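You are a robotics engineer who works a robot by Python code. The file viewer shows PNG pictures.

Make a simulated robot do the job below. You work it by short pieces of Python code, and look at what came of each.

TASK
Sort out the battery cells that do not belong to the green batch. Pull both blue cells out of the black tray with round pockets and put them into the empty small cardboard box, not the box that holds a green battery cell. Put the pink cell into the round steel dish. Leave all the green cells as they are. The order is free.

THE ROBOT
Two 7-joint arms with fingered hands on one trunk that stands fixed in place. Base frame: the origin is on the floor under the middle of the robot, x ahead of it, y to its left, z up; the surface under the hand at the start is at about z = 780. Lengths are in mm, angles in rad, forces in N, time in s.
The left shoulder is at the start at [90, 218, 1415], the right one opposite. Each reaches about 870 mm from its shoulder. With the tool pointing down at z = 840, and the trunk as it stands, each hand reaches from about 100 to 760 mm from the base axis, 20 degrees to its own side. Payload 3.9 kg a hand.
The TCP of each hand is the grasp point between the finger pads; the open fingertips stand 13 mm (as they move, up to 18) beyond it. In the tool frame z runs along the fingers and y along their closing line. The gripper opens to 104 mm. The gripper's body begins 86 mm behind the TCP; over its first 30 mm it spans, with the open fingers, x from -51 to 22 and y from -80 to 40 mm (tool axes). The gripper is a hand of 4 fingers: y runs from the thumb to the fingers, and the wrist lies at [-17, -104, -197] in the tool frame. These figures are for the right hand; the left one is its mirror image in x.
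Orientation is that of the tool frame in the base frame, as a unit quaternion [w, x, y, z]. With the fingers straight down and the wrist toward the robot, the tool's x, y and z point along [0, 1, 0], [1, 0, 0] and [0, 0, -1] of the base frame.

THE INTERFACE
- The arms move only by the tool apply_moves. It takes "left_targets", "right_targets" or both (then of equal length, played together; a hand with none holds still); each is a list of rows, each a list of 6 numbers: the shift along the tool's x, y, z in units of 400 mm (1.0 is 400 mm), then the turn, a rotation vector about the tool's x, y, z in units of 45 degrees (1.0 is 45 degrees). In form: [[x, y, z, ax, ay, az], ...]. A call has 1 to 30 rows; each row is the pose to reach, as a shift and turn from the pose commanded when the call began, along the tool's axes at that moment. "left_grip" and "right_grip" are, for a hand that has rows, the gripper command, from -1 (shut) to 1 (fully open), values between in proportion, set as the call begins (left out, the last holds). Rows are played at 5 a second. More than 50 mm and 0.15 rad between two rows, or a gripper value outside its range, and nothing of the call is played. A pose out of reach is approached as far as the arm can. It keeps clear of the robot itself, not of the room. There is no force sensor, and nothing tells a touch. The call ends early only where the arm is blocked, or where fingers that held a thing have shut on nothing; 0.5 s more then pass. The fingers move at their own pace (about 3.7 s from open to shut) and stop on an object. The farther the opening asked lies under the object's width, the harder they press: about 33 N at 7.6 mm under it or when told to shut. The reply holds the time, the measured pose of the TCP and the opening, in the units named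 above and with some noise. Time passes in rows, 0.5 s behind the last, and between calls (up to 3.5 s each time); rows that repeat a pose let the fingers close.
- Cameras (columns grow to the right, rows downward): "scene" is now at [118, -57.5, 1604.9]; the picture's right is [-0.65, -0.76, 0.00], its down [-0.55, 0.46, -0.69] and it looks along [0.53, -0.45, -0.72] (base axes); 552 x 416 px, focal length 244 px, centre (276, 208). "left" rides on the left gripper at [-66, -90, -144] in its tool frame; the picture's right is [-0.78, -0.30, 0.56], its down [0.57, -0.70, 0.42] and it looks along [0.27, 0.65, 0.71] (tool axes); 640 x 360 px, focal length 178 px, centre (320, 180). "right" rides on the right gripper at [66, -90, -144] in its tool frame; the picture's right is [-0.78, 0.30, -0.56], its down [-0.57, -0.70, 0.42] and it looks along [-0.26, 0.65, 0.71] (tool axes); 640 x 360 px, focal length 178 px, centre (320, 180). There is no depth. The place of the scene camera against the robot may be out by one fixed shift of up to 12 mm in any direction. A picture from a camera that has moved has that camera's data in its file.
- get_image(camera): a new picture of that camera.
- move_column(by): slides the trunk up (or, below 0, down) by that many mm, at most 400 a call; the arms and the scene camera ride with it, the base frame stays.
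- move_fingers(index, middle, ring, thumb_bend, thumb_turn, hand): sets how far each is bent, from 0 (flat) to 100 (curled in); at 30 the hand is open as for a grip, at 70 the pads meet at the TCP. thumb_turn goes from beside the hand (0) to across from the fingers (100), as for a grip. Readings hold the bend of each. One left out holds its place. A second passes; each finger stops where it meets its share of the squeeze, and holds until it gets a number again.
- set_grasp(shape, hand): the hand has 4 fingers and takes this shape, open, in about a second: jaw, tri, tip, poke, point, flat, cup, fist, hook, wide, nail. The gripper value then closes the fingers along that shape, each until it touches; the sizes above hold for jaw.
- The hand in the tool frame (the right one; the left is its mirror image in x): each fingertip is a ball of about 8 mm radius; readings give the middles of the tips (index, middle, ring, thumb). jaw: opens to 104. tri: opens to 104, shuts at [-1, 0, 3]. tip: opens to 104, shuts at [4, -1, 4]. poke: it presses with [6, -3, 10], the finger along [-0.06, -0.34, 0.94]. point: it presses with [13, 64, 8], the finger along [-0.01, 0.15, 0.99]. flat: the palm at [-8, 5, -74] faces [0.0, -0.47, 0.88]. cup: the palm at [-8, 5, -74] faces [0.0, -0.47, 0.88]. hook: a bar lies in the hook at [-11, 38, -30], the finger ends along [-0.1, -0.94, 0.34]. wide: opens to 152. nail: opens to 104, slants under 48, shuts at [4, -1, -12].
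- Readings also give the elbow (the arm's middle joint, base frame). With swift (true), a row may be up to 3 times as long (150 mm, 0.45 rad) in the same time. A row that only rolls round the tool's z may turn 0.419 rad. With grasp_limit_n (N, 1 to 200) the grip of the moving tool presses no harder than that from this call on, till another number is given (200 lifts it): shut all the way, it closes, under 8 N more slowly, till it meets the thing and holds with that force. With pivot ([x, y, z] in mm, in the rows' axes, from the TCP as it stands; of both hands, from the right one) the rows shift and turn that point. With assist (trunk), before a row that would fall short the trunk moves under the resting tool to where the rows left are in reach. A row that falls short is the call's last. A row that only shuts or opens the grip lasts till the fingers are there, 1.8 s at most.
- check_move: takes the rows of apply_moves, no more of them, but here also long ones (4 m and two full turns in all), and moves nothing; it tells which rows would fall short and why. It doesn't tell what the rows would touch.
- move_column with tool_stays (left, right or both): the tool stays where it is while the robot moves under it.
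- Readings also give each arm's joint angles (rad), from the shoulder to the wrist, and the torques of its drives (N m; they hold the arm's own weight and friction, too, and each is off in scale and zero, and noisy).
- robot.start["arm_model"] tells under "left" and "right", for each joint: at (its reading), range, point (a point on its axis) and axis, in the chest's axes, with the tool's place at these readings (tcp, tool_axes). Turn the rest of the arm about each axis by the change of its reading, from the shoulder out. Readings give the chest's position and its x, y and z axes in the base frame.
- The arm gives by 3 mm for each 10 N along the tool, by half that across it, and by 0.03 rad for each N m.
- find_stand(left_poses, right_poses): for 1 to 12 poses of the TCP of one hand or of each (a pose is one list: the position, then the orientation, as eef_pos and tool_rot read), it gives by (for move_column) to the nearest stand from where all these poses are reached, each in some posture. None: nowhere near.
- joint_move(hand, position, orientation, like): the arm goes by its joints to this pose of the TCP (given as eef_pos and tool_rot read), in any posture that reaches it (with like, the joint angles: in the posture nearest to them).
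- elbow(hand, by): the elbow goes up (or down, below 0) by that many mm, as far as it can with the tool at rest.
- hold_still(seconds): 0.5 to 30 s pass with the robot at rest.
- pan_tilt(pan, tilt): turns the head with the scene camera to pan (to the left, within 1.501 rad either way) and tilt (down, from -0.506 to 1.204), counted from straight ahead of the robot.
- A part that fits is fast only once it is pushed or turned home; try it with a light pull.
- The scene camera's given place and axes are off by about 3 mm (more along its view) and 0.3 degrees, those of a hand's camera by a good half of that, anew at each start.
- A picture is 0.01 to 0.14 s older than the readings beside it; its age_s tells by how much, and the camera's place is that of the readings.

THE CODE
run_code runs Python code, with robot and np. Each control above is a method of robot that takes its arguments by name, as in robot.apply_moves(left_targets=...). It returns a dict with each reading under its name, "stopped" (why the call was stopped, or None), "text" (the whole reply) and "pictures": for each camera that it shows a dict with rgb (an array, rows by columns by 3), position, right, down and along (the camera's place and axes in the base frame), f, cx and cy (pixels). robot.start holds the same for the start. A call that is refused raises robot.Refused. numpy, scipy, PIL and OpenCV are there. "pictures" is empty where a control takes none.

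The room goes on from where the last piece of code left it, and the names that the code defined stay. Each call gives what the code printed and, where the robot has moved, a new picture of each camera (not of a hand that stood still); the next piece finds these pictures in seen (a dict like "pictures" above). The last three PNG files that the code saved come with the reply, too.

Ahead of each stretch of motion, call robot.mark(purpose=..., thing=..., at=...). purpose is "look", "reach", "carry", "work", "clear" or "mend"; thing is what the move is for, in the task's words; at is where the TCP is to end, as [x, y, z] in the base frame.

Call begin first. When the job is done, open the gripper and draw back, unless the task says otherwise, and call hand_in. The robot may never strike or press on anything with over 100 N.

Request:
begin()

```text
The code runs in /workdir/runs/start0.
time: 0.0
left_eef_pos: [607.3, -7.7, 1165.0]
left_tool_rot: [0.0, 0.707, 0.707, 0.0]
left_width: 103.7
left_shape: jaw
left_bend: [30.0, 30.0, 30.0, 30.0, 98.0]
left_fingertips: [[-12.4, 58.8, 2.3], [11.1, 60.2, 4.1], [34.4, 59.2, -0.5], [-0.1, -59.7, 0.7]]
left_joint angles: [1.325, 0.712, -1.162, 1.553, -2.25, 1.311, -1.99]
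left_joint torques: [14.71, 3.97, 6.9, 1.49, -0.04, -0.29, 0.2]
left_elbow: [358.1, 322.0, 1389.9]
right_eef_pos: [324.7, -407.1, 1066.7]
right_tool_rot: [0.0, 0.708, 0.707, 0.0]
right_width: 103.7
right_shape: jaw
right_bend: [30.0, 30.0, 30.0, 30.0, 98.0]
right_fingertips: [[11.8, 59.0, 3.2], [-11.2, 59.8, 3.6], [-35.1, 59.0, 0.4], [0.2, -60.5, 0.9]]
right_joint angles: [-0.721, 0.424, 0.36, 2.499, 0.668, -1.196, -0.035]
right_joint torques: [-0.35, 4.94, 4.29, 9.38, -0.6, 0.83, 0.06]
right_elbow: [-109.4, -333.5, 1197.6]
trunk travel left (down, up): [-853.0, 87.0]
chest position: [-1.0, -0.8, 1399.5]
chest axes: [[1.0, 0.0002, -0.0001], [-0.0002, 1.0, 0.0001], [0.0001, -0.0001, 1.0]]
head pan, tilt: [-0.702, 0.803]
at 0 s; pictures: scene, right, left
```

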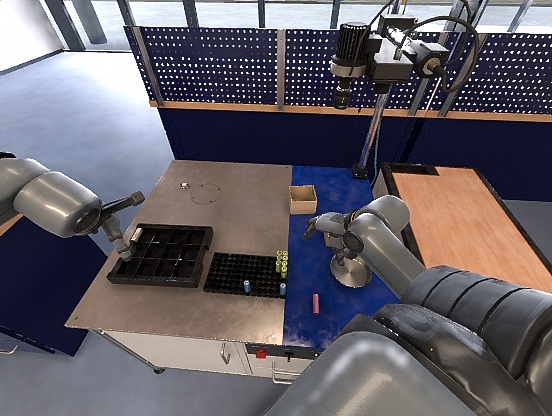

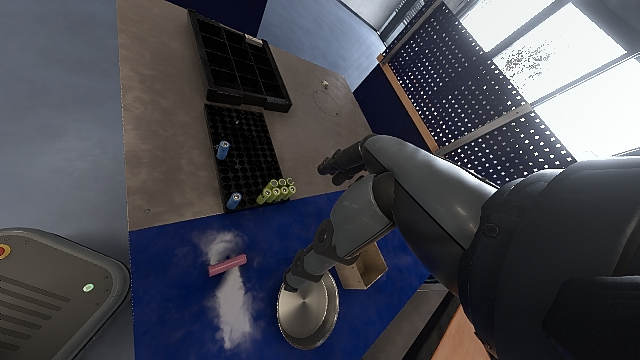

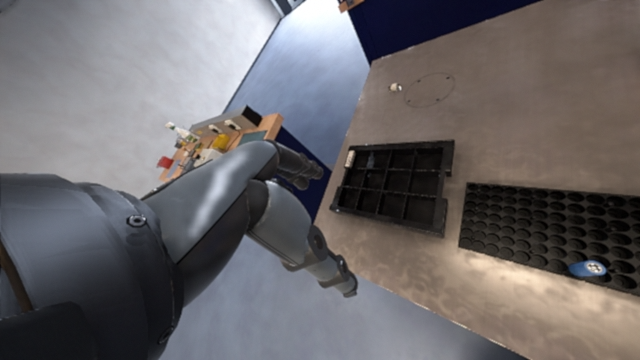

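```python
from PIL import Image
import json
P=robot.start["pictures"]
for k,v in P.items():
    print(k,{a:(b if a!='rgb' else b.shape) for a,b in v.items()})
print({k:v for k,v in robot.start.items() if k not in('pictures','text')})
def crop(p,box,s,name):
    im=Image.fromarray(np.asarray(p['rgb']).astype(np.uint8)).crop(box)
    im=im.resize((im.width*s,im.height*s),Image.BICUBIC); im.save(name)
crop(P['scene'],(190,160,400,340),5,'a.png')
crop(P['right'],(180,100,420,360),4,'b.png')
crop(P['scene'],(0,0,552,416),2,'c.png')
```

```text
scene {'position': array([ 118. ,  -57.5, 1604.9]), 'right': array([-0.6459, -0.7634,  0.    ]), 'down': array([-0.5495,  0.4649, -0.6942]), 'along': array([ 0.53  , -0.4484, -0.7198]), 'f': 243.7, 'cx': 276.0, 'cy': 208.0, 'age_s': 0.055, 'rgb': (416, 552, 3)}
right {'position': array([ 234.6, -341.5, 1210.8]), 'right': array([ 0.2964, -0.7761,  0.5567]), 'down': array([-0.7015, -0.5724, -0.4245]), 'along': array([ 0.6481, -0.2647, -0.7141]), 'f': 178.5, 'cx': 320.0, 'cy': 180.0, 'age_s': 0.046, 'rgb': (360, 640, 3)}
left {'position': array([ 515.9,  -73.1, 1309.6]), 'right': array([-0.2963, -0.7755, -0.5574]), 'down': array([-0.7009,  0.5731, -0.4247]), 'along': array([ 0.6488,  0.2649, -0.7134]), 'f': 178.5, 'cx': 320.0, 'cy': 180.0, 'age_s': 0.045, 'rgb': (360, 640, 3)}
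{'stopped': None, 'time': 0.0, 'left_eef_pos': [607.3, -7.7, 1165.0], 'left_tool_rot': [0.0, 0.707, 0.707, 0.0], 'left_width': 103.7, 'left_shape': 'jaw', 'left_bend': [30.0, 30.0, 30.0, 30.0, 98.0], 'left_fingertips': [[-12.4, 58.8, 2.3], [11.1, 60.2, 4.1], [34.4, 59.2, -0.5], [-0.1, -59.7, 0.7]], 'left_joint angles': [1.325, 0.712, -1.162, 1.553, -2.25, 1.311, -1.99], 'left_joint torques': [14.71, 3.97, 6.9, 1.49, -0.04, -0.29, 0.2], 'left_elbow': [358.1, 322.0, 1389.9], 'right_eef_pos': [324.7, -407.1, 1066.7], 'right_tool_rot': [0.0, 0.708, 0.707, 0.0], 'right_width': 103.7, 'right_shape': 'jaw', 'right_bend': [30.0, 30.0, 30.0, 30.0, 98.0], 'right_fingertips': [[11.8, 59.0, 3.2], [-11.2, 59.8, 3.6], [-35.1, 59.0, 0.4], [0.2, -60.5, 0.9]], 'right_joint angles': [-0.721, 0.424, 0.36, 2.499, 0.668, -1.196, -0.035], 'right_joint torques': [-0.35, 4.94, 4.29, 9.38, -0.6, 0.83, 0.06], 'right_elbow': [-109.4, -333.5, 1197.6], 'trunk travel left (down, up)': [-853.0, 87.0], 'chest position': [-1.0, -0.8, 1399.5], 'chest axes': [[1.0, 0.0002, -0.0001], [-0.0002, 1.0, 0.0001], [0.0001, -0.0001, 1.0]], 'head pan, tilt': [-0.702, 0.803], 'arm_model': {'left': {'at': [1.32436, 0.71262, -1.16291, 1.55282, -2.24921, 1.31039, -1.99037], 'range': [[-1.15192, 2.96706], [-0.40143, 2.56563], [-2.56563, 2.56563], [0.03491, 2.51327], [-2.86234, 2.86234], [-2.00713, 2.00713], [-3.00197, 3.00197]], 'point': [[69.8, 153.7, 0.1], [89.7, 218.6, 14.9], [166.8, 257.5, 6.7], [360.1, 321.9, -11.5], [437.6, 239.5, -10.9], [501.5, 10.0, -37.5], [534.7, 10.0, -81.4]], 'axis': [[0.0, -0.9554, -0.2954], [0.2438, -0.2865, 0.9265], [-0.8884, -0.4491, 0.0949], [-0.0695, -0.0727, -0.9949], [-0.4696, 0.8823, -0.0316], [0.7289, 0.4076, 0.55], [-0.6023, -0.0001, 0.7983]], 'slides': [False, False, False, False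, False, False, False], 'tcp': [606.1, -6.8, -234.0], 'tool_axes': [[-0.0002, 1.0, -0.0001], [1.0, 0.0002, 0.0006], [0.0006, -0.0001, -1.0]]}, 'right': {'at': [-0.721, 0.42464, 0.35971, 2.49861, 0.66776, -1.1959, -0.03508], 'range': [[-1.15192, 2.96706], [-0.40143, 2.56563], [-2.56563, 2.56563], [0.03491, 2.51327], [-2.86234, 2.86234], [-2.00713, 2.00713], [-3.00197, 3.00197]], 'point': [[69.8, -153.4, 0.1], [56.2, -221.4, 5.0], [-0.6, -250.8, -53.6], [-111.3, -334.6, -203.9], [-0.5, -356.2, -197.7], [221.0, -425.3, -137.0], [254.1, -425.3, -180.9]], 'axis': [[0.0, -0.9553, 0.2956], [-0.7513, 0.1951, 0.6305], [-0.6549, -0.339, -0.6754], [-0.1877, -0.7927, 0.58], [0.963, -0.0324, 0.2674], [-0.0278, -0.9994, -0.0211], [0.6019, 0.0001, -0.7986]], 'slides': [False, False, False, False, False, False, False], 'tcp': [325.4, -408.4, -333.5], 'tool_axes': [[-0.0003, 1.0, 0.0], [1.0, 0.0003, 0.0001], [0.0001, 0.0, -1.0]]}}}
at 0 s; pictures: a.png, b.png, c.png
```

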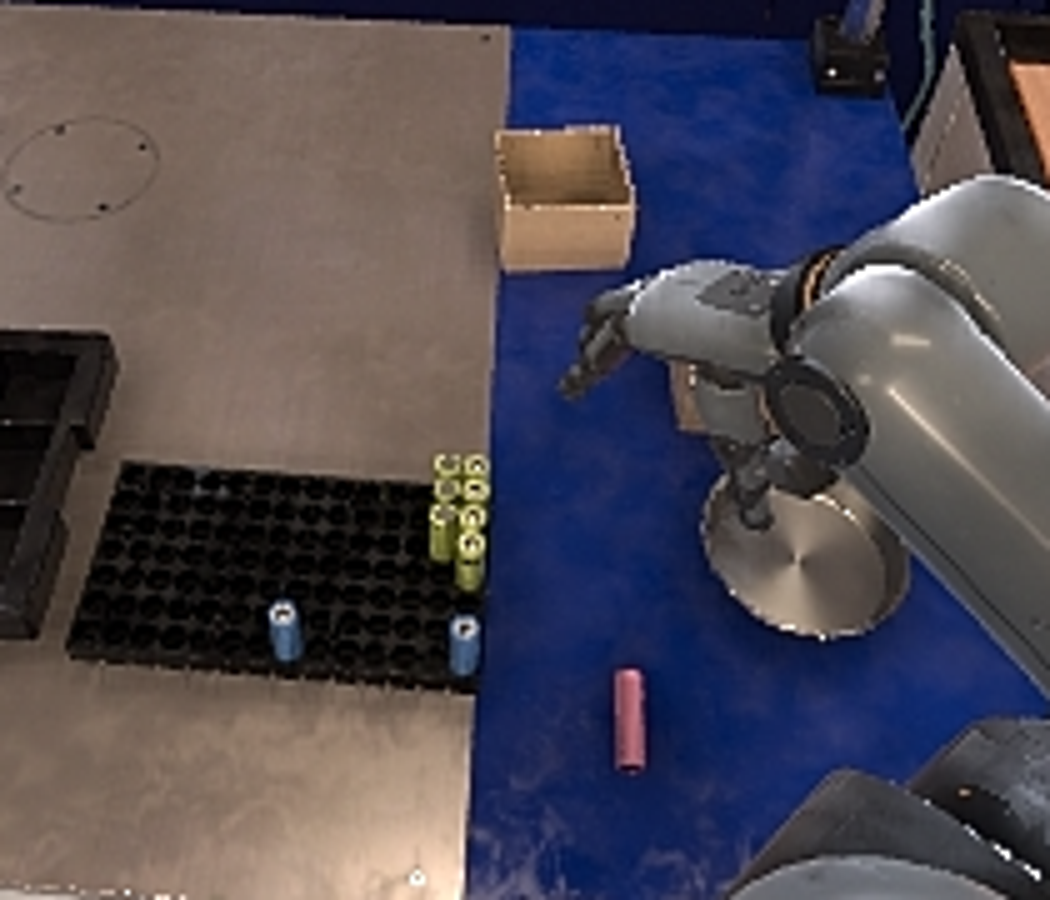

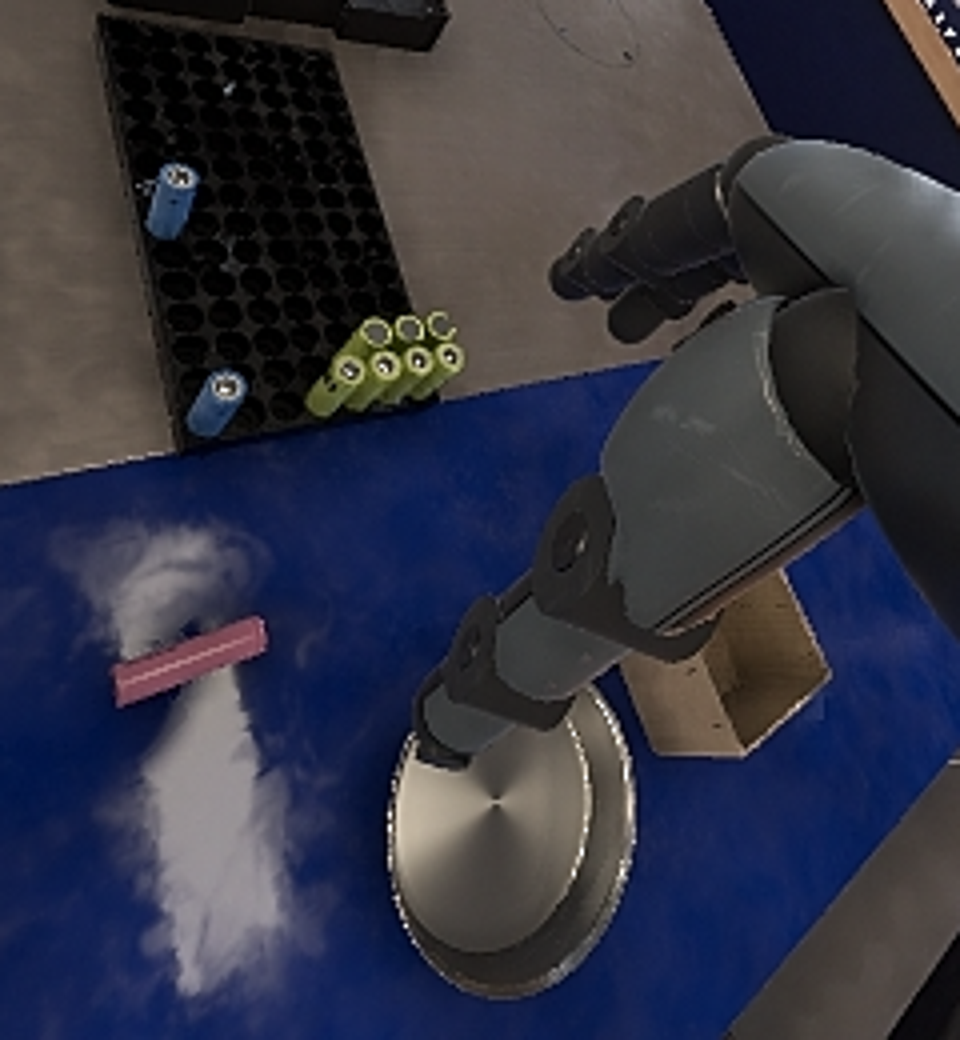

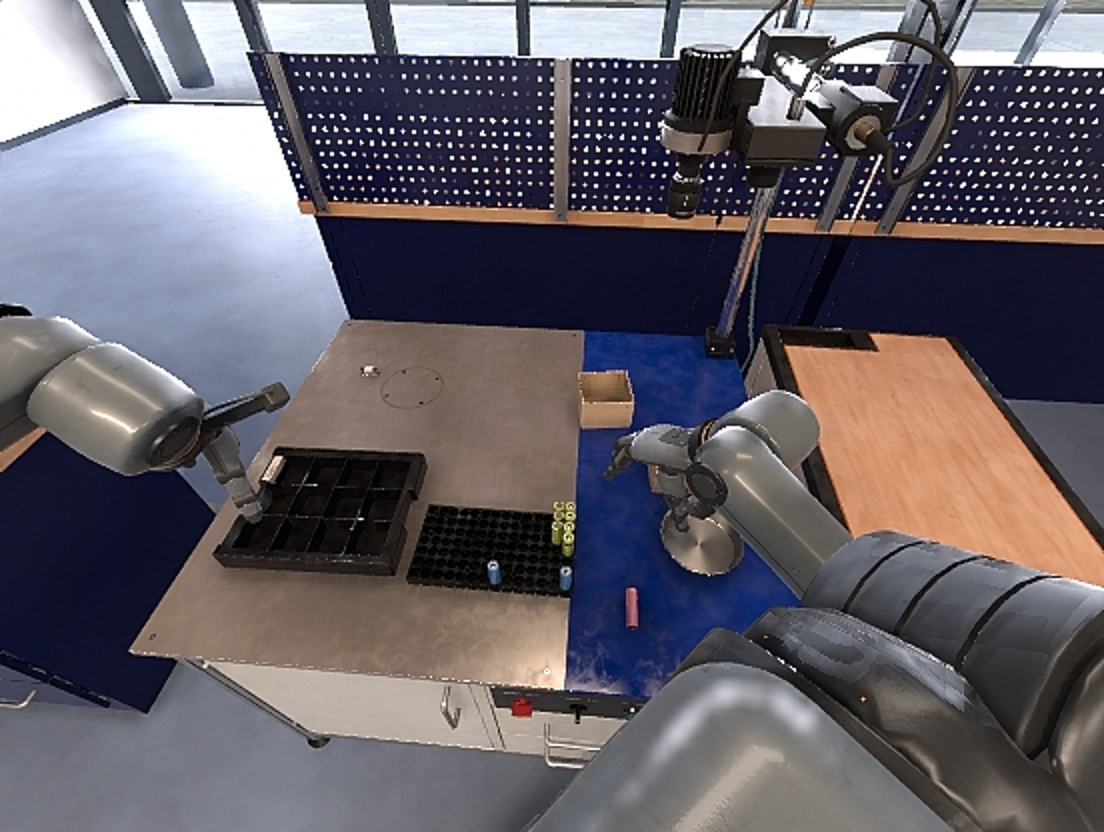

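```python
from scipy.spatial.transform import Rotation as Rot
def ray(p,u,v):
    d=np.array(p['along'])+np.array(p['right'])*(u-p['cx'])/p['f']+np.array(p['down'])*(v-p['cy'])/p['f']
    return np.array(p['position'],float),d/np.linalg.norm(d)
def onz(p,u,v,z):
    o,d=ray(p,u,v); return o+d*(z-o[2])/d[2]
def tri(*obs):
    A=np.zeros((3,3));b=np.zeros(3);rs=[]
    for p,u,v in obs:
        o,d=ray(p,u,v);M=np.eye(3)-np.outer(d,d);A+=M;b+=M@o;rs.append((o,M))
    x=np.linalg.solve(A,b)
    return x.round(1),[round(float(np.linalg.norm(M@(x-o))),1) for o,M in rs]
def proj(p,X):
    d=np.array(X,float)-np.array(p['position'])
    z=d@np.array(p['along'])
    return np.array([p['cx']+p['f']*(d@np.array(p['right']))/z,p['cy']+p['f']*(d@np.array(p['down']))/z]).T
def avg(cam,n=6):
    ps=[robot.get_image(camera=cam)['pictures'][cam] for _ in range(n)]
    q=dict(ps[0]); q['rgb']=np.mean([np.asarray(p['rgb'],float) for p in ps],0)
    for k in('position','right','down','along'): q[k]=np.mean([p[k] for p in ps],0)
    return q
S0=avg('scene');R0=avg('right');L0=avg('left')
crop(S0,(230,240,330,320),12,'a.png')
crop(R0,(200,130,310,290),7,'b.png')
crop(L0,(540,230,640,310),10,'c.png')
for q in (S0,R0,L0): print(q['position'],q['along'])
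```

```text
[ 118.   -57.5 1604.9] [ 0.53   -0.4484 -0.7198]
[ 234.6 -341.5 1210.8] [ 0.6481 -0.2647 -0.7141]
[ 515.9  -73.1 1309.6] [ 0.6488  0.2649 -0.7134]
at 0 s; pictures: a.png, b.png, c.png
```

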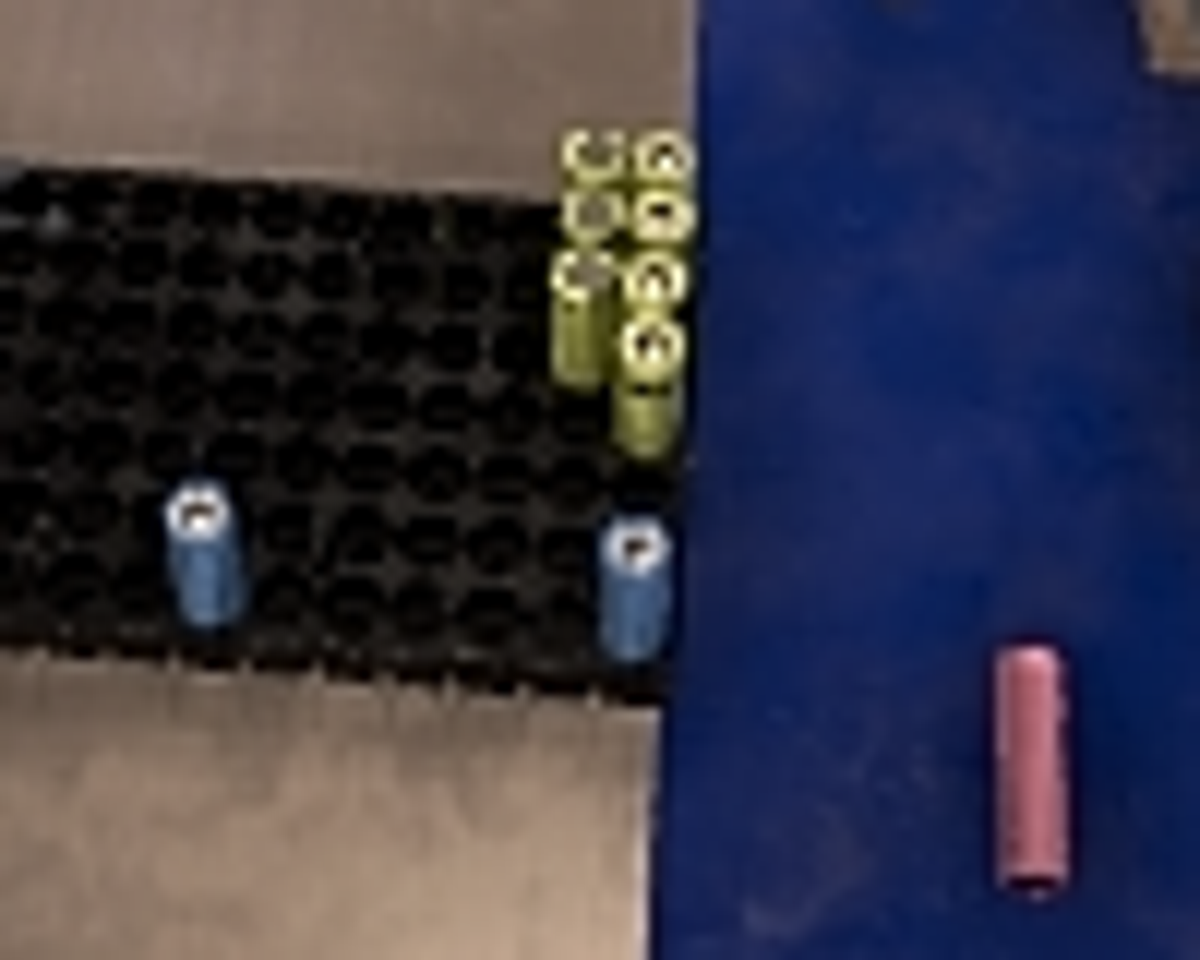

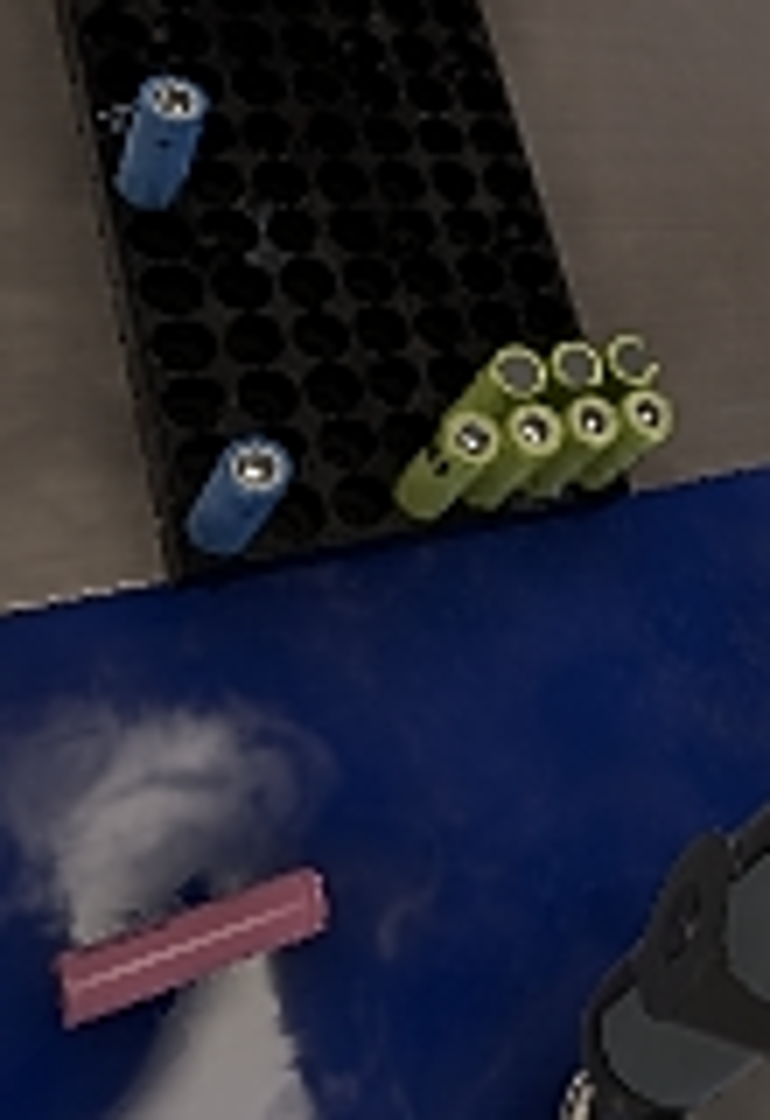

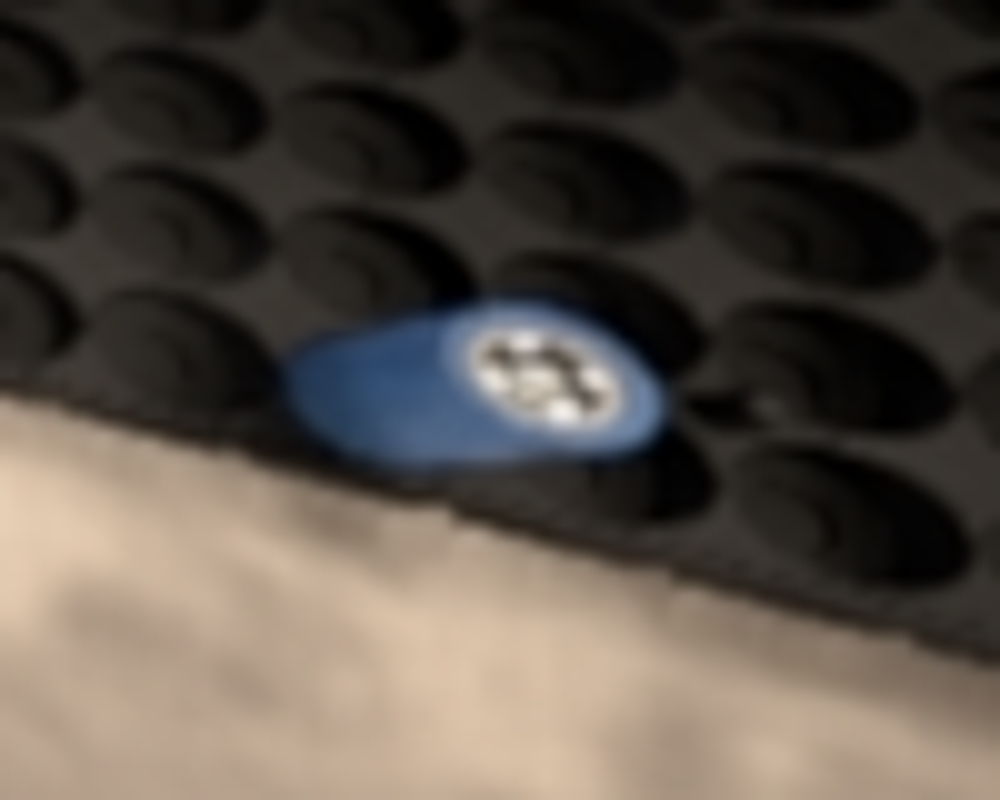

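```python
s=lambda x,y:(S0,230+x/12,240+y/12)
r=lambda x,y:(R0,200+x/7,130+y/7)
l=lambda x,y:(L0,540+x/10,230+y/10)
print('B1',tri(s(198,512),r(174,98)),tri(l(548,378),r(174,98)),tri(s(198,512),l(548,378)),tri(s(198,512),r(174,98),l(548,378)))
print('B2',tri(s(636,546),r(257,465)))
print('G front',tri(s(651,345),r(473,437)))
print('G far',tri(s(663,157),r(648,413)))
print('G l',tri(s(583,275),r(520,371)))
print('pink far',tri(s(1029,655),r(320,895)))
print('pink near',tri(s(1034,880),r(63,992)))
print('tray corner',tri(s(660,708),r(172,586)))
s2=lambda x,y:(S0,190+x/5,160+y/5)
r2=lambda x,y:(R0,180+x/4,100+y/4)
print('dish centre',tri(s2(798,563),r2(496,802)))
print('screw',tri(s2(417,878),(R0,147.5,211)))
for z in (780,840,850):
    print(z,[onz(*s2(*q),z).round() for q in [(497,132),(617,127),(634,205),(503,207),(503,270),(627,267)]])
    print(z,[onz(*r2(*q),z).round() for q in [(785,570),(831,675),(744,756),(700,655),(655,752),(620,660)]])
print(onz(*s2(680,431),780))
crop(S0,(280,175,390,300),9,'a.png')
crop(R0,(265,220,405,360),7,'b.png')
```

```text
B1 (array([ 483.3, -234.6,  839.6]), [4.1, 4.1]) (array([ 477.4, -239.1,  854.3]), [0.7, 0.7]) (array([ 475.7, -235.1,  850.3]), [4.8, 4.8]) (array([ 477.2, -236.4,  850.4]), [6.4, 3.8, 3.4])
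B2 (array([ 398.6, -324.1,  830.1]), [3.1, 3.1])
G front (array([ 445.5, -371.8,  828.4]), [4.7, 4.7])
G far (array([ 490.7, -418.3,  832.2]), [5.4, 5.4])
G l (array([ 476.5, -372.3,  829.3]), [5.2, 5.2])
pink far (array([ 323.7, -420.7,  743.7]), [1.3, 1.3])
pink near (array([ 272.1, -368.4,  756.2]), [0.8, 0.8])
tray corner (array([ 384.2, -323.5,  746.5]), [2.2, 2.2])
dish centre (array([ 316.5, -650.5,  646.2]), [4.0, 4.0])
screw (array([ 314.1, -210.8,  760.7]), [1.9, 1.9])
780 [array([ 799., -724.,  780.]), array([ 724., -824.,  780.]), array([ 634., -752.,  780.]), array([ 714., -654.,  780.]), array([ 653., -598.,  780.]), array([ 582., -688.,  780.])]
780 [array([ 545., -786.,  780.]), array([ 483., -851.,  780.]), array([ 388., -764.,  780.]), array([ 437., -709.,  780.]), array([ 361., -685.,  780.]), array([ 403., -640.,  780.])]
840 [array([ 749., -675.,  840.]), array([ 680., -768.,  840.]), array([ 596., -702.,  840.]), array([ 670., -610.,  840.]), array([ 614., -559.,  840.]), array([ 548., -642.,  840.])]
840 [array([ 502., -724.,  840.]), array([ 449., -780.,  840.]), array([ 367., -705.,  840.]), array([ 408., -658.,  840.]), array([ 343., -637.,  840.]), array([ 379., -598.,  840.])]
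850 [array([ 741., -667.,  850.]), array([ 673., -759.,  850.]), array([ 590., -693.,  850.]), array([ 663., -603.,  850.]), array([ 607., -552.,  850.]), array([ 542., -634.,  850.])]
850 [array([ 495., -714.,  850.]), array([ 443., -768.,  850.]), array([ 363., -696.,  850.]), array([ 404., -649.,  850.]), array([ 340., -629.,  850.]), array([ 375., -592.,  850.])]
[ 427.95009743 -587.26743807  780.        ]
at 0 s; pictures: a.png, b.png
```

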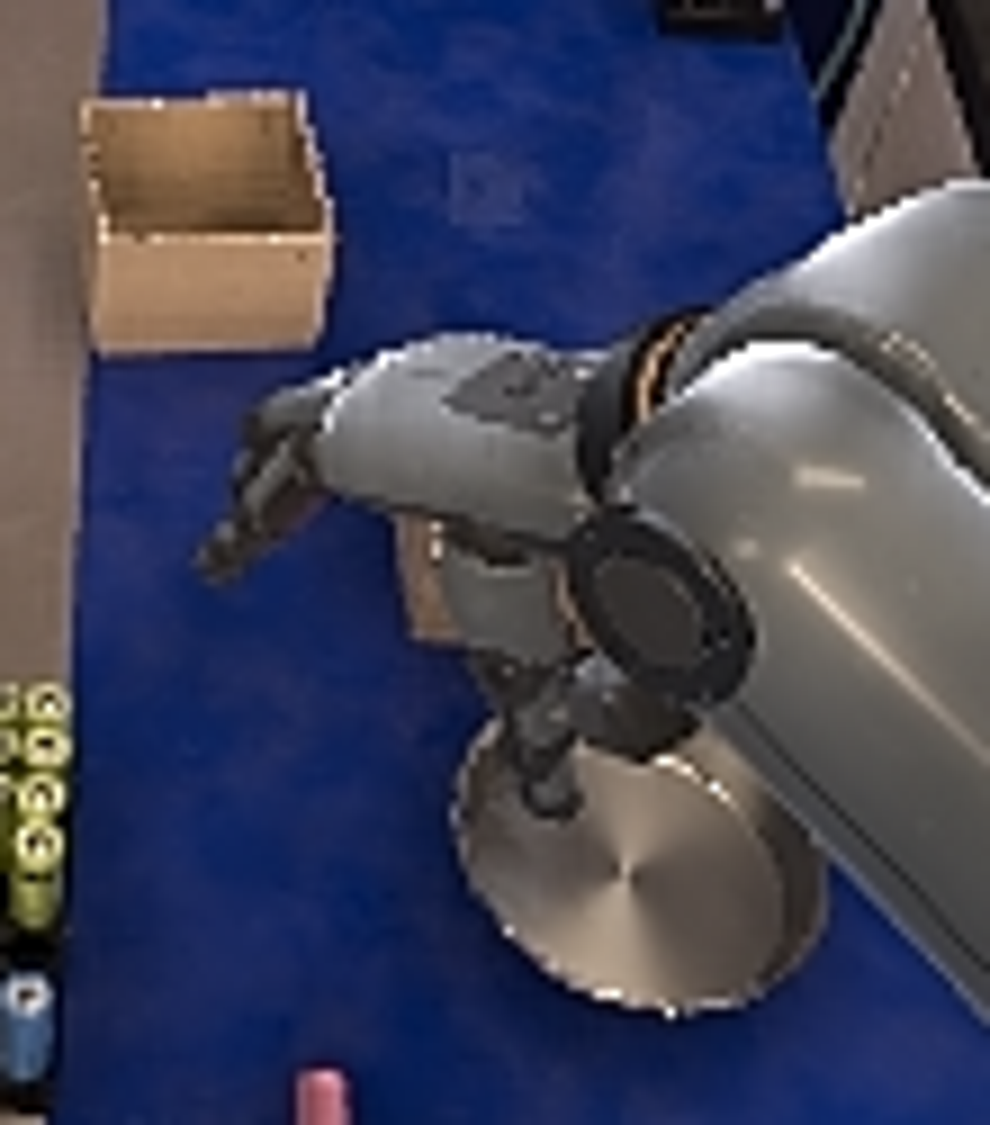

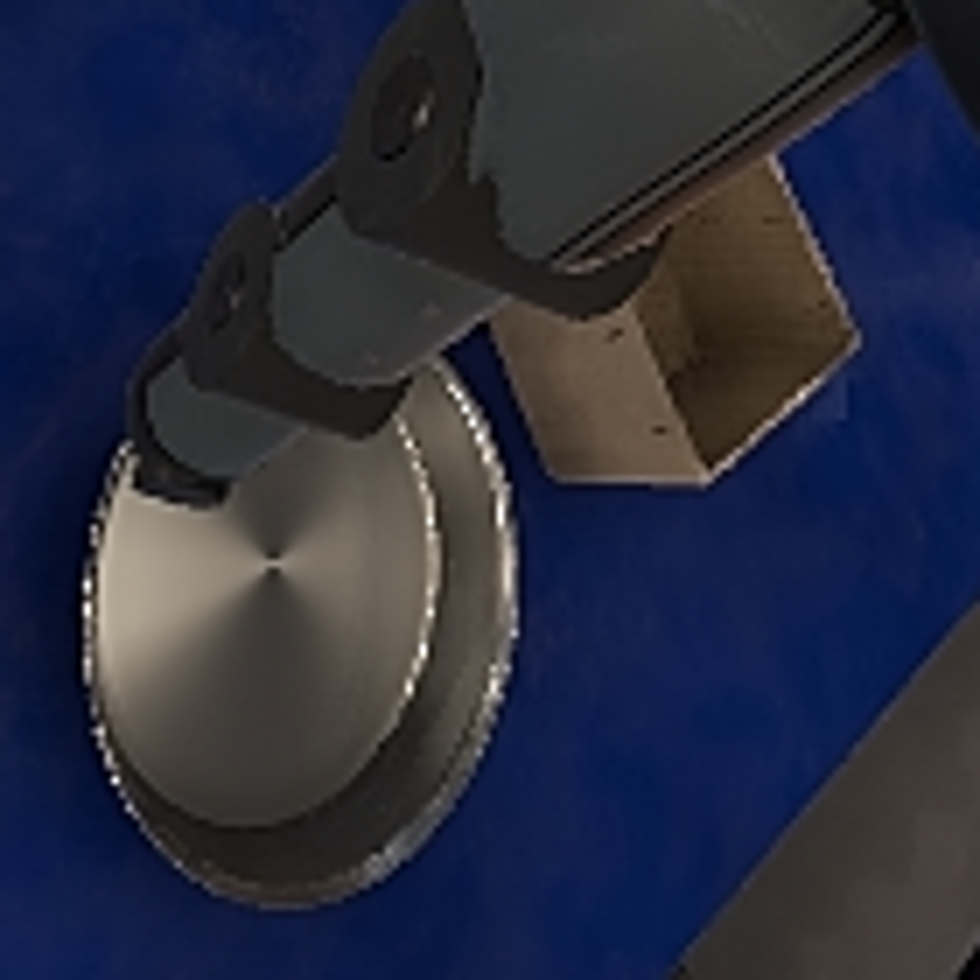

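```python
def cropg(p,box,s,name,g=0.6):
    a=255*(np.asarray(p['rgb'],float)/255)**g
    im=Image.fromarray(a.astype(np.uint8)).crop(box)
    im=im.resize((im.width*s,im.height*s),Image.BICUBIC); im.save(name)
cropg(S0,(60,150,300,350),6,'a.png')
cropg(R0,(110,0,370,240),5,'b.png')
cropg(L0,(300,40,640,320),4,'c.png')
```

```text
at 0 s; pictures: a.png, b.png, c.png
```

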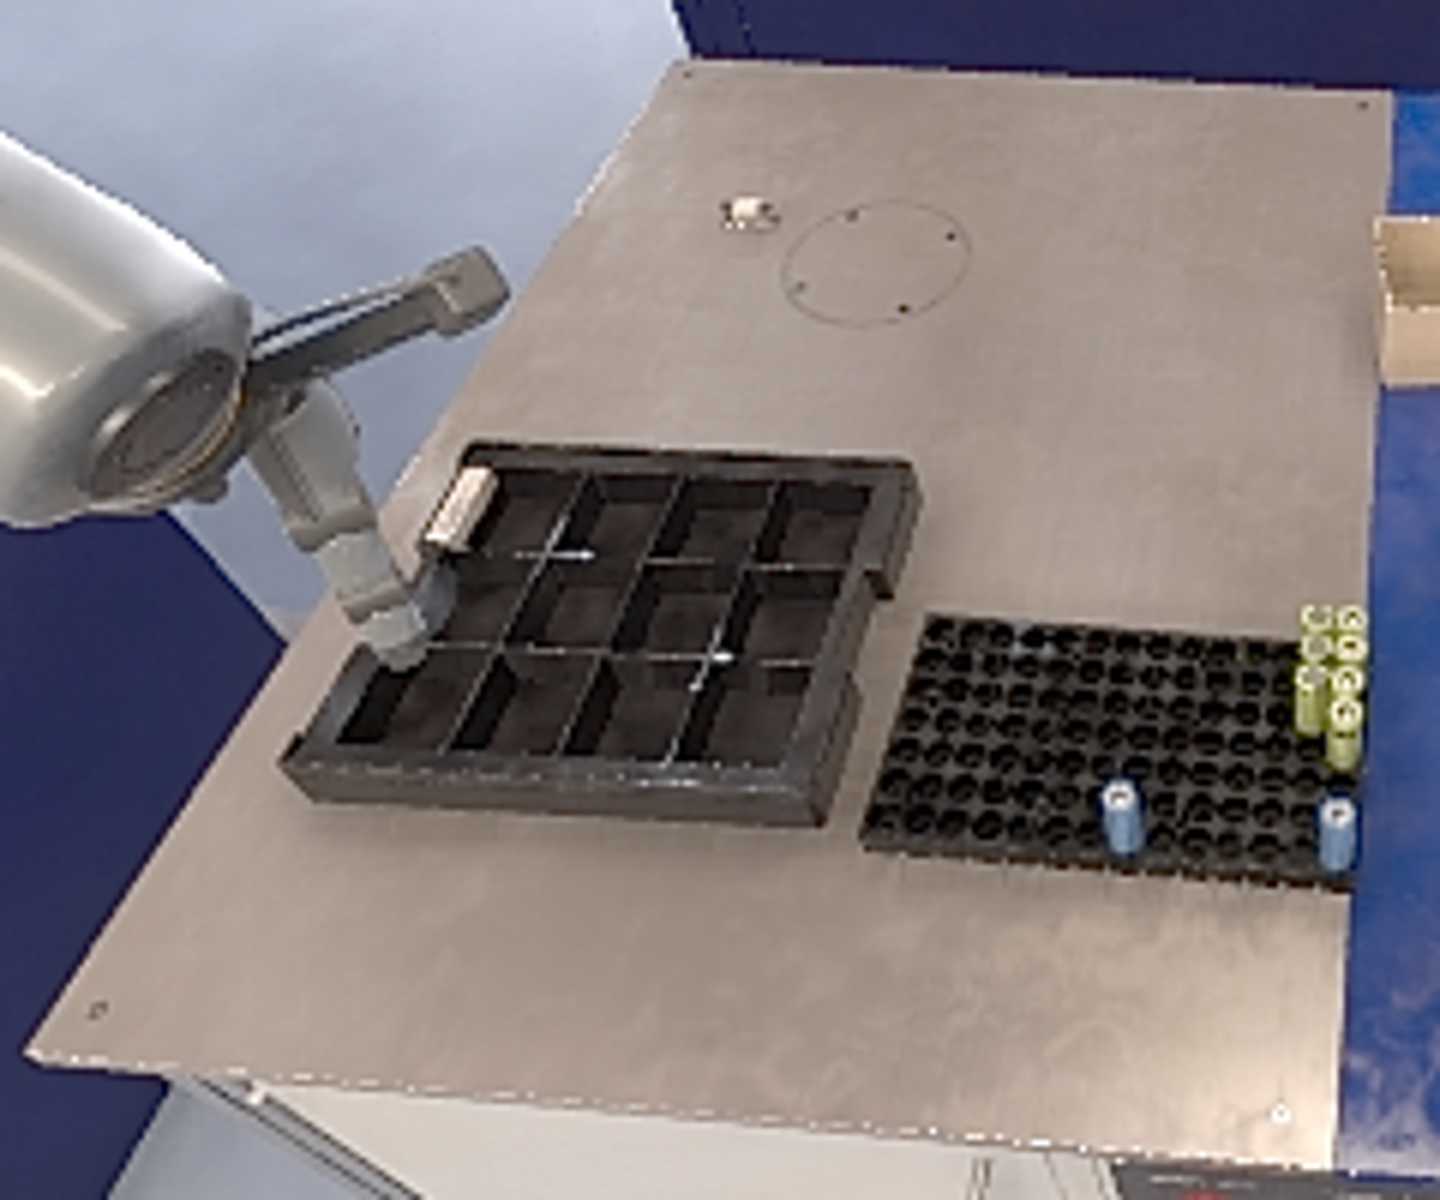

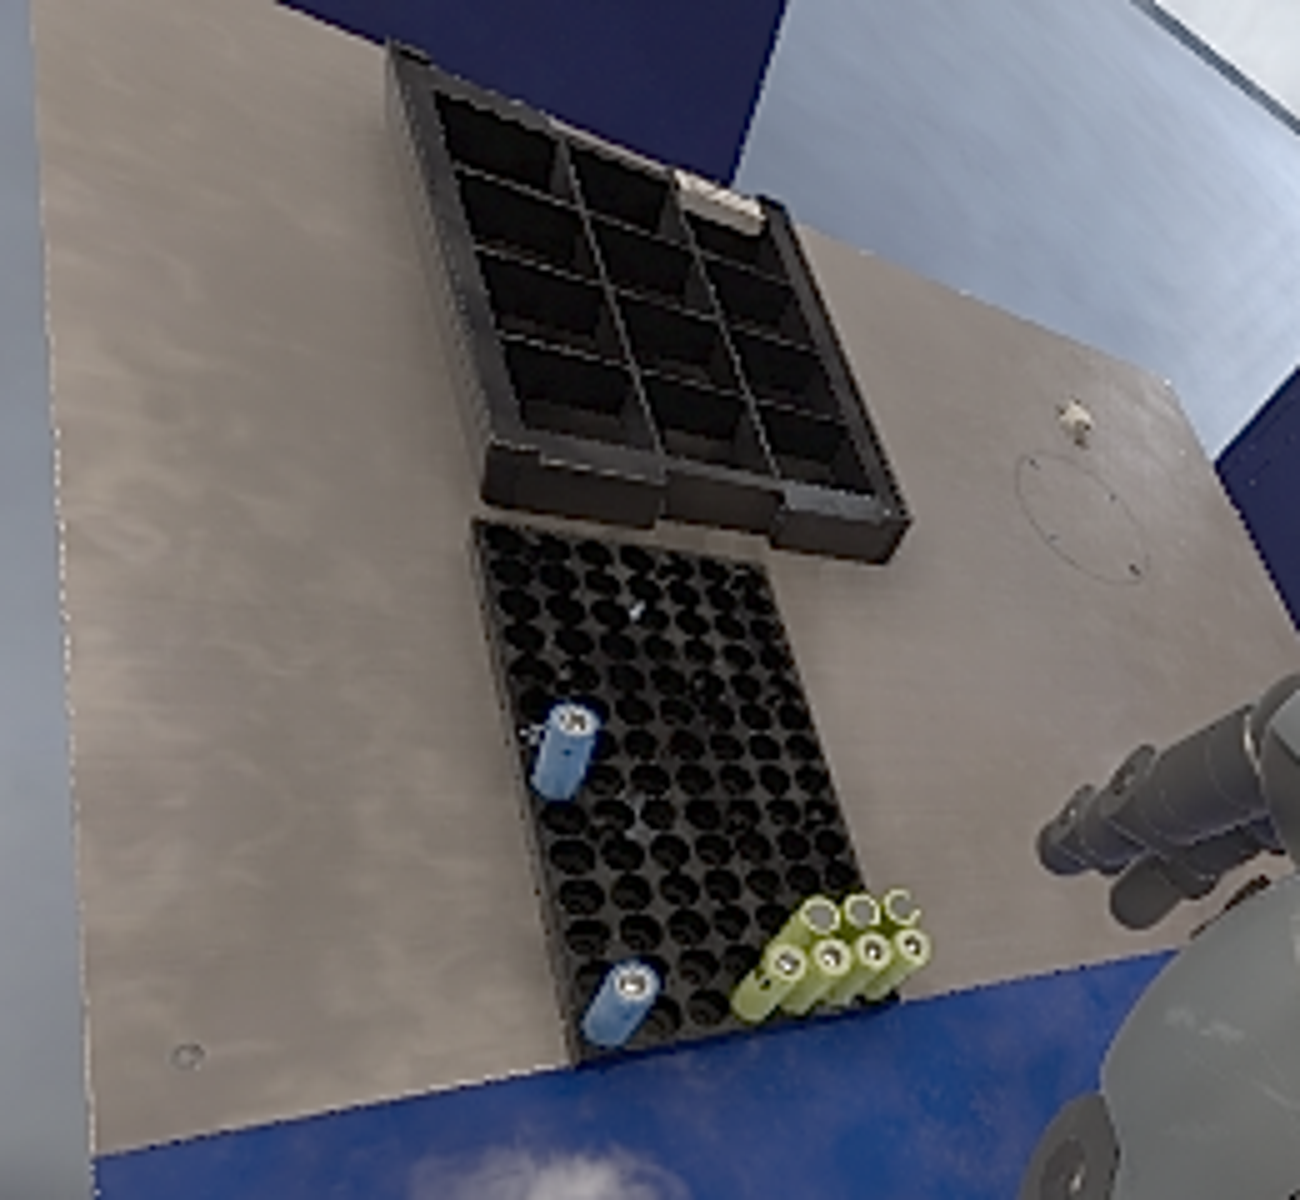

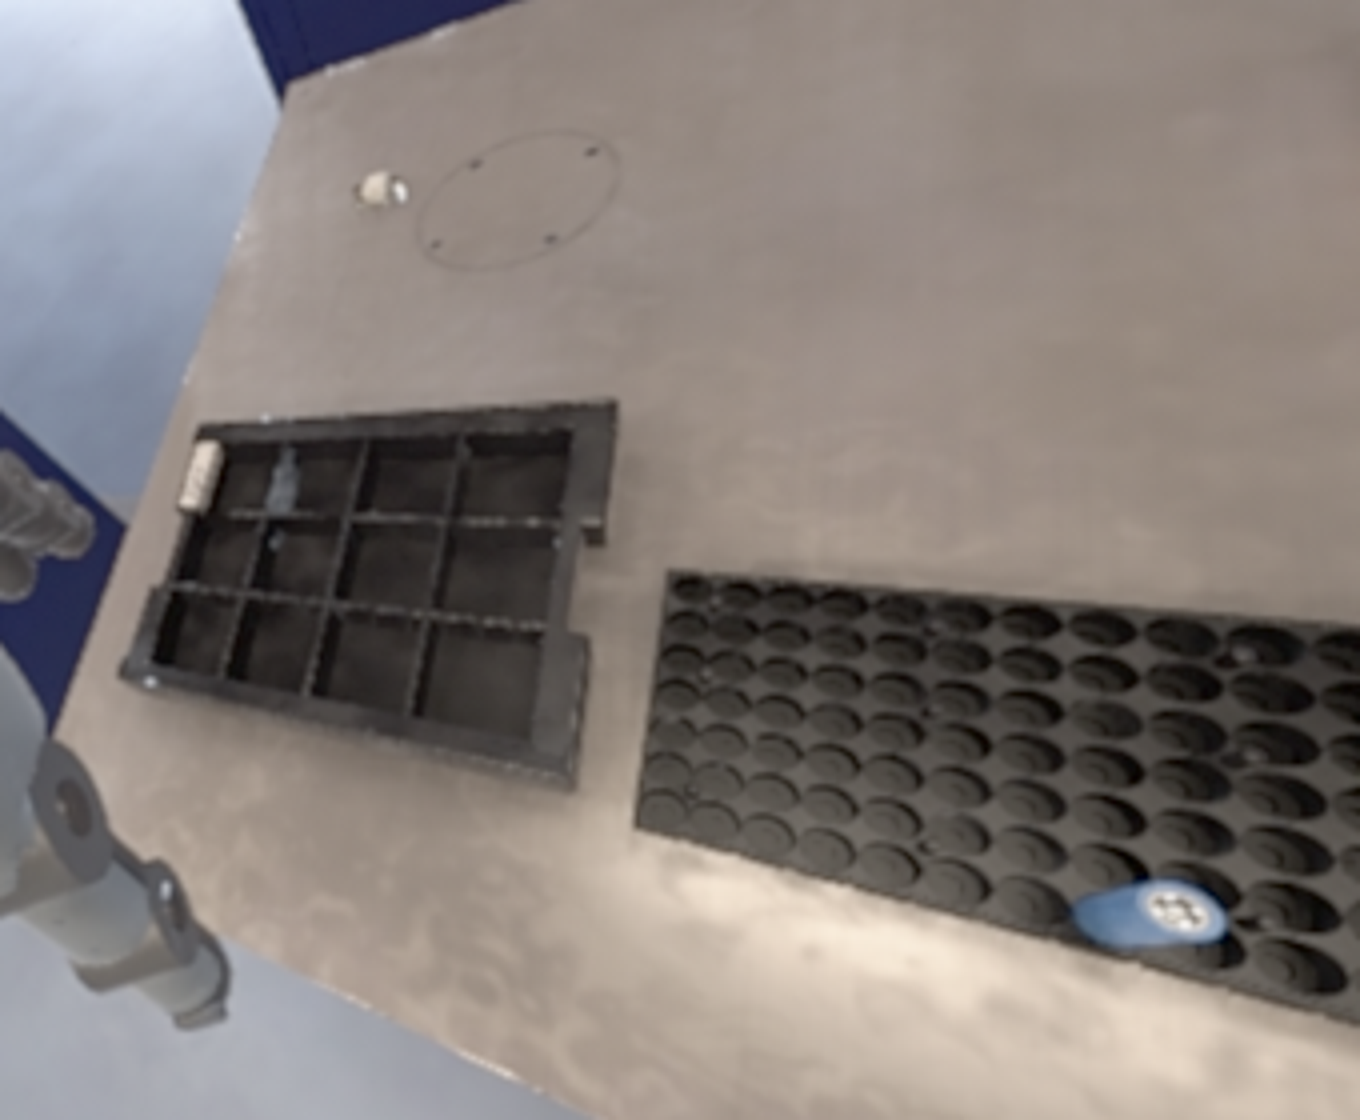

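```python
from scipy.optimize import least_squares
s3=lambda x,y:(S0,60+x/6,150+y/6)
r3=lambda x,y:(R0,110+x/5,y/5)
l3=lambda x,y:(L0,300+x/4,40+y/4)
S0['cam']='s';R0['cam']='r';L0['cam']='l'
pts={
'T_sc1':[s3(852,215),r3(1114,497),l3(475,164)],
'T_sc2':[s3(951,237),r3(1134,569),l3(592,152)],
'T_sc3':[s3(903,308),r3(1054,538),l3(550,239)],
'T_sc4':[s3(800,287),r3(1034,462),l3(435,245)],
'T_corner':[s3(675,60),r3(1168,380),l3(287,82)],
'T_screw':[s3(1281,1113),r3(188,1056)],
'T_near':[s3(1337,1168),r3(96,1158)],
'trayNL':[s3(861,838),r3(473,518),l3(637,827)],
'trayFL':[s3(926,612),r3(765,563),l3(669,570)],
'binFR':[s3(915,462),r3(910,517),l3(617,401)],
'binx1':[s3(712,657),r3(636,368),l3(432,614)],
'binx2':[s3(743,566),r3(738,391),l3(448,521)],
'C_B1':[s(198,512),r(174,98),l(548,378)],
'C_B2':[s(636,546),r(257,465)],
'C_G1':[s(651,345),r(473,437)],
'C_G4':[s(663,157),r(648,413)],
'C_G5':[s(583,275),r(520,371)],
'P_far':[s(1029,655),r(318,895)],
'P_near':[s(1034,882),r(63,992)],
}
def corr(p,c):
    # c: shift (camera axes) and rotvec (camera axes)
    M=np.array([p['right'],p['down'],p['along']],float).T
    q=dict(p); q['position']=np.array(p['position'])+M@c[:3]
    M2=M@Rot.from_rotvec(c[3:]).as_matrix()
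    q['right'],q['down'],q['along']=M2.T
    return q
def BA(pts,verbose=True):
    names=list(pts); X0=np.array([tri(*pts[n])[0] for n in names])
    ci={'s':0,'r':1,'l':2}
    def res(x):
        C=x[:18].reshape(3,6);zs=x[18:21];X=x[21:].reshape(-1,3);out=[]
        for n,Xi in zip(names,X):
            for p,u,v in pts[n]:
                out+=list((proj(corr(p,C[ci[p['cam']]]),Xi)-[u,v])/0.35)
            for j,pre in enumerate(('T_','C_','P_')):
                if n.startswith(pre): out.append((Xi[2]-zs[j])/0.7)
        out+=list(C[0,:3]/7)+list(C[0,3:]/0.004)
        for i in(1,2): out+=list(C[i,:3]/2)+list(C[i,3:]/0.003)
        return np.array(out)
    sol=least_squares(res,np.r_[np.zeros(18),780,850,790,X0.ravel()],x_scale='jac')
    x=sol.x;C=x[:18].reshape(3,6)
    cov=np.linalg.inv(sol.jac.T@sol.jac);sd=np.sqrt(np.diag(cov))
    if verbose:
        np.set_printoptions(suppress=True,precision=4)
        print('rms',np.sqrt(np.mean(sol.fun**2)));print(C);print(x[18:21],sd[18:21])
        for n,Xi,e in zip(names,x[21:].reshape(-1,3),sd[21:].reshape(-1,3)): print(n,Xi.round(1),e.round(1))
    return dict(zip('srl',C)),dict(zip(names,x[21:].reshape(-1,3)))
CC,XX=BA(pts)
```

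```text
rms 0.5912083745131761
[[ 4.9202 -5.4622  0.2077  0.005   0.0007  0.0007]
 [-0.7444 -0.107  -0.1598  0.0004 -0.0017  0.0016]
 [ 0.0723 -0.2519  0.1531 -0.0018  0.0017 -0.0008]]
[787.3656 855.8158 797.1851] [4.3387 3.5523 5.6863]
T_sc1 [1095.8 -393.4  787.4] [6.7 2.9 4.4]
T_sc2 [1017.1 -444.2  787.4] [6.  3.1 4.4]
T_sc3 [ 966.3 -368.5  787.4] [5.5 2.6 4.4]
T_sc4 [1042.1 -316.   787.5] [6.2 2.5 4.4]
T_corner [1419.8 -375.5  787.2] [9.9 3.2 4.4]
T_screw [ 310.6 -216.9  787.3] [1.7 1.8 4.4]
T_near [ 272.2 -221.8  787.3] [1.8 1.8 4.3]
trayNL [ 574.9 -122.3  808.3] [2.4 1.9 4.1]
trayFL [ 683.3 -229.9  809. ] [3.1 1.9 4.2]
binFR [ 781.3 -278.2  834.4] [3.9 2.1 4.1]
binx1 [ 726.7 -108.4  829.4] [3.5 2.  4.2]
binx2 [ 773.5 -152.6  833.5] [3.9 1.9 4.2]
C_B1 [ 476.5 -238.8  855.9] [1.9 1.7 3.5]
C_B2 [ 390.3 -324.6  855.9] [1.8 1.9 3.6]
C_G1 [ 434.4 -369.9  855.8] [2.  2.1 3.6]
C_G4 [ 479.5 -415.3  855.8] [2.2 2.4 3.6]
C_G5 [ 464.5 -370.7  855.7] [2.1 2.1 3.6]
P_far [ 313.9 -409.4  797.2] [1.9 2.5 5.7]
P_near [ 267.9 -364.4  797.2] [1.8 2.2 5.7]
at 0 s; pictures: none, as the robot has not moved
```

```python
Sc=corr(S0,CC['s']);Rc=corr(R0,CC['r'])
s4=lambda x,y:(Sc,280+x/9,175+y/9)
r4=lambda x,y:(Rc,265+x/7,220+y/7)
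print('dish c',tri(s4(626,877),r4(273,566)),onz(*s4(626,877),788),onz(*r4(273,566),788))
for z in (805,815,825):
    for f,ps in ((s4,[(455,810),(510,935),(670,1012),(790,975),(826,890),(480,730)]),(r4,[(85,600),(130,790),(280,905),(440,815),(517,570),(470,400),(110,490)])):
        A=np.array([onz(*f(*q),z)[:2] for q in ps])
        c=np.linalg.lstsq(np.c_[2*A,np.ones(len(A))],(A**2).sum(1),rcond=None)[0]
        print(z,c[:2].round(1),np.sqrt(c[2]+c[:2]@c[:2]).round(1))
print('far box bottom',onz(*s4(95,352),786),onz(*s4(320,347),786))
for z in (850,860,870): print(z,[onz(*s4(*q),z).round() for q in [(82,103),(303,93),(333,232),(100,238)]])
print('near box bottom',onz(*r4(552,480),786),onz(*s4(412,638),786))
for z in (840,850,860,870): print(z,[onz(*r4(*q),z).round() for q in [(706,486),(860,342),(770,155),(630,305)]])
print('pole base',onz(Sc,360,176,786))
for z in (1100,1200,1300,1400): print(z,'lens',onz(Sc,341,108,z).round(),'poletop',onz(Sc,385,90,z).round())
crop(S0,(310,0,500,190),6,'a.png')
```

```text
dish c (array([ 293.4, -574.1,  786.8]), [0.3, 0.3]) [ 293.3663 -573.0436  788.    ] [ 293.0399 -573.7284  788.    ]
805 [ 297.8 -581.3] 75.8
805 [ 295.7 -581.6] 77.5
815 [ 295.5 -574.8] 74.8
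815 [ 294.1 -575.7] 75.6
825 [ 293.3 -568.4] 73.9
825 [ 292.6 -569.7] 73.7
far box bottom [ 655.9027 -607.7342  786.    ] [ 583.9542 -698.0018  786.    ]
850 [array([ 750., -682.,  850.]), array([ 681., -777.,  850.]), array([ 597., -711.,  850.]), array([ 669., -620.,  850.])]
860 [array([ 742., -674.,  860.]), array([ 673., -767.,  860.]), array([ 591., -702.,  860.]), array([ 662., -612.,  860.])]
870 [array([ 734., -666.,  870.]), array([ 666., -758.,  870.]), array([ 585., -694.,  870.]), array([ 655., -605.,  870.])]
near box bottom [ 357.3818 -678.0475  786.    ] [ 432.3021 -597.4501  786.    ]
840 [array([ 365., -702.,  840.]), array([ 447., -777.,  840.]), array([ 499., -716.,  840.]), array([ 408., -655.,  840.])]
850 [array([ 362., -693.,  850.]), array([ 441., -765.,  850.]), array([ 492., -706.,  850.]), array([ 403., -647.,  850.])]
860 [array([ 358., -683.,  860.]), array([ 436., -754.,  860.]), array([ 485., -696.,  860.]), array([ 399., -638.,  860.])]
870 [array([ 354., -673.,  870.]), array([ 430., -742.,  870.]), array([ 478., -686.,  870.]), array([ 394., -630.,  870.])]
pole base [  619.765  -1084.3058   786.    ]
1100 lens [  809. -1063.  1100.] poletop [  800. -1430.  1100.]
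1200 lens [ 673. -866. 1200.] poletop [  666. -1161.  1200.]
1300 lens [ 537. -670. 1300.] poletop [ 532. -893. 1300.]
1400 lens [ 401. -474. 1400.] poletop [ 398. -624. 1400.]
at 0 s; pictures: a.png
```

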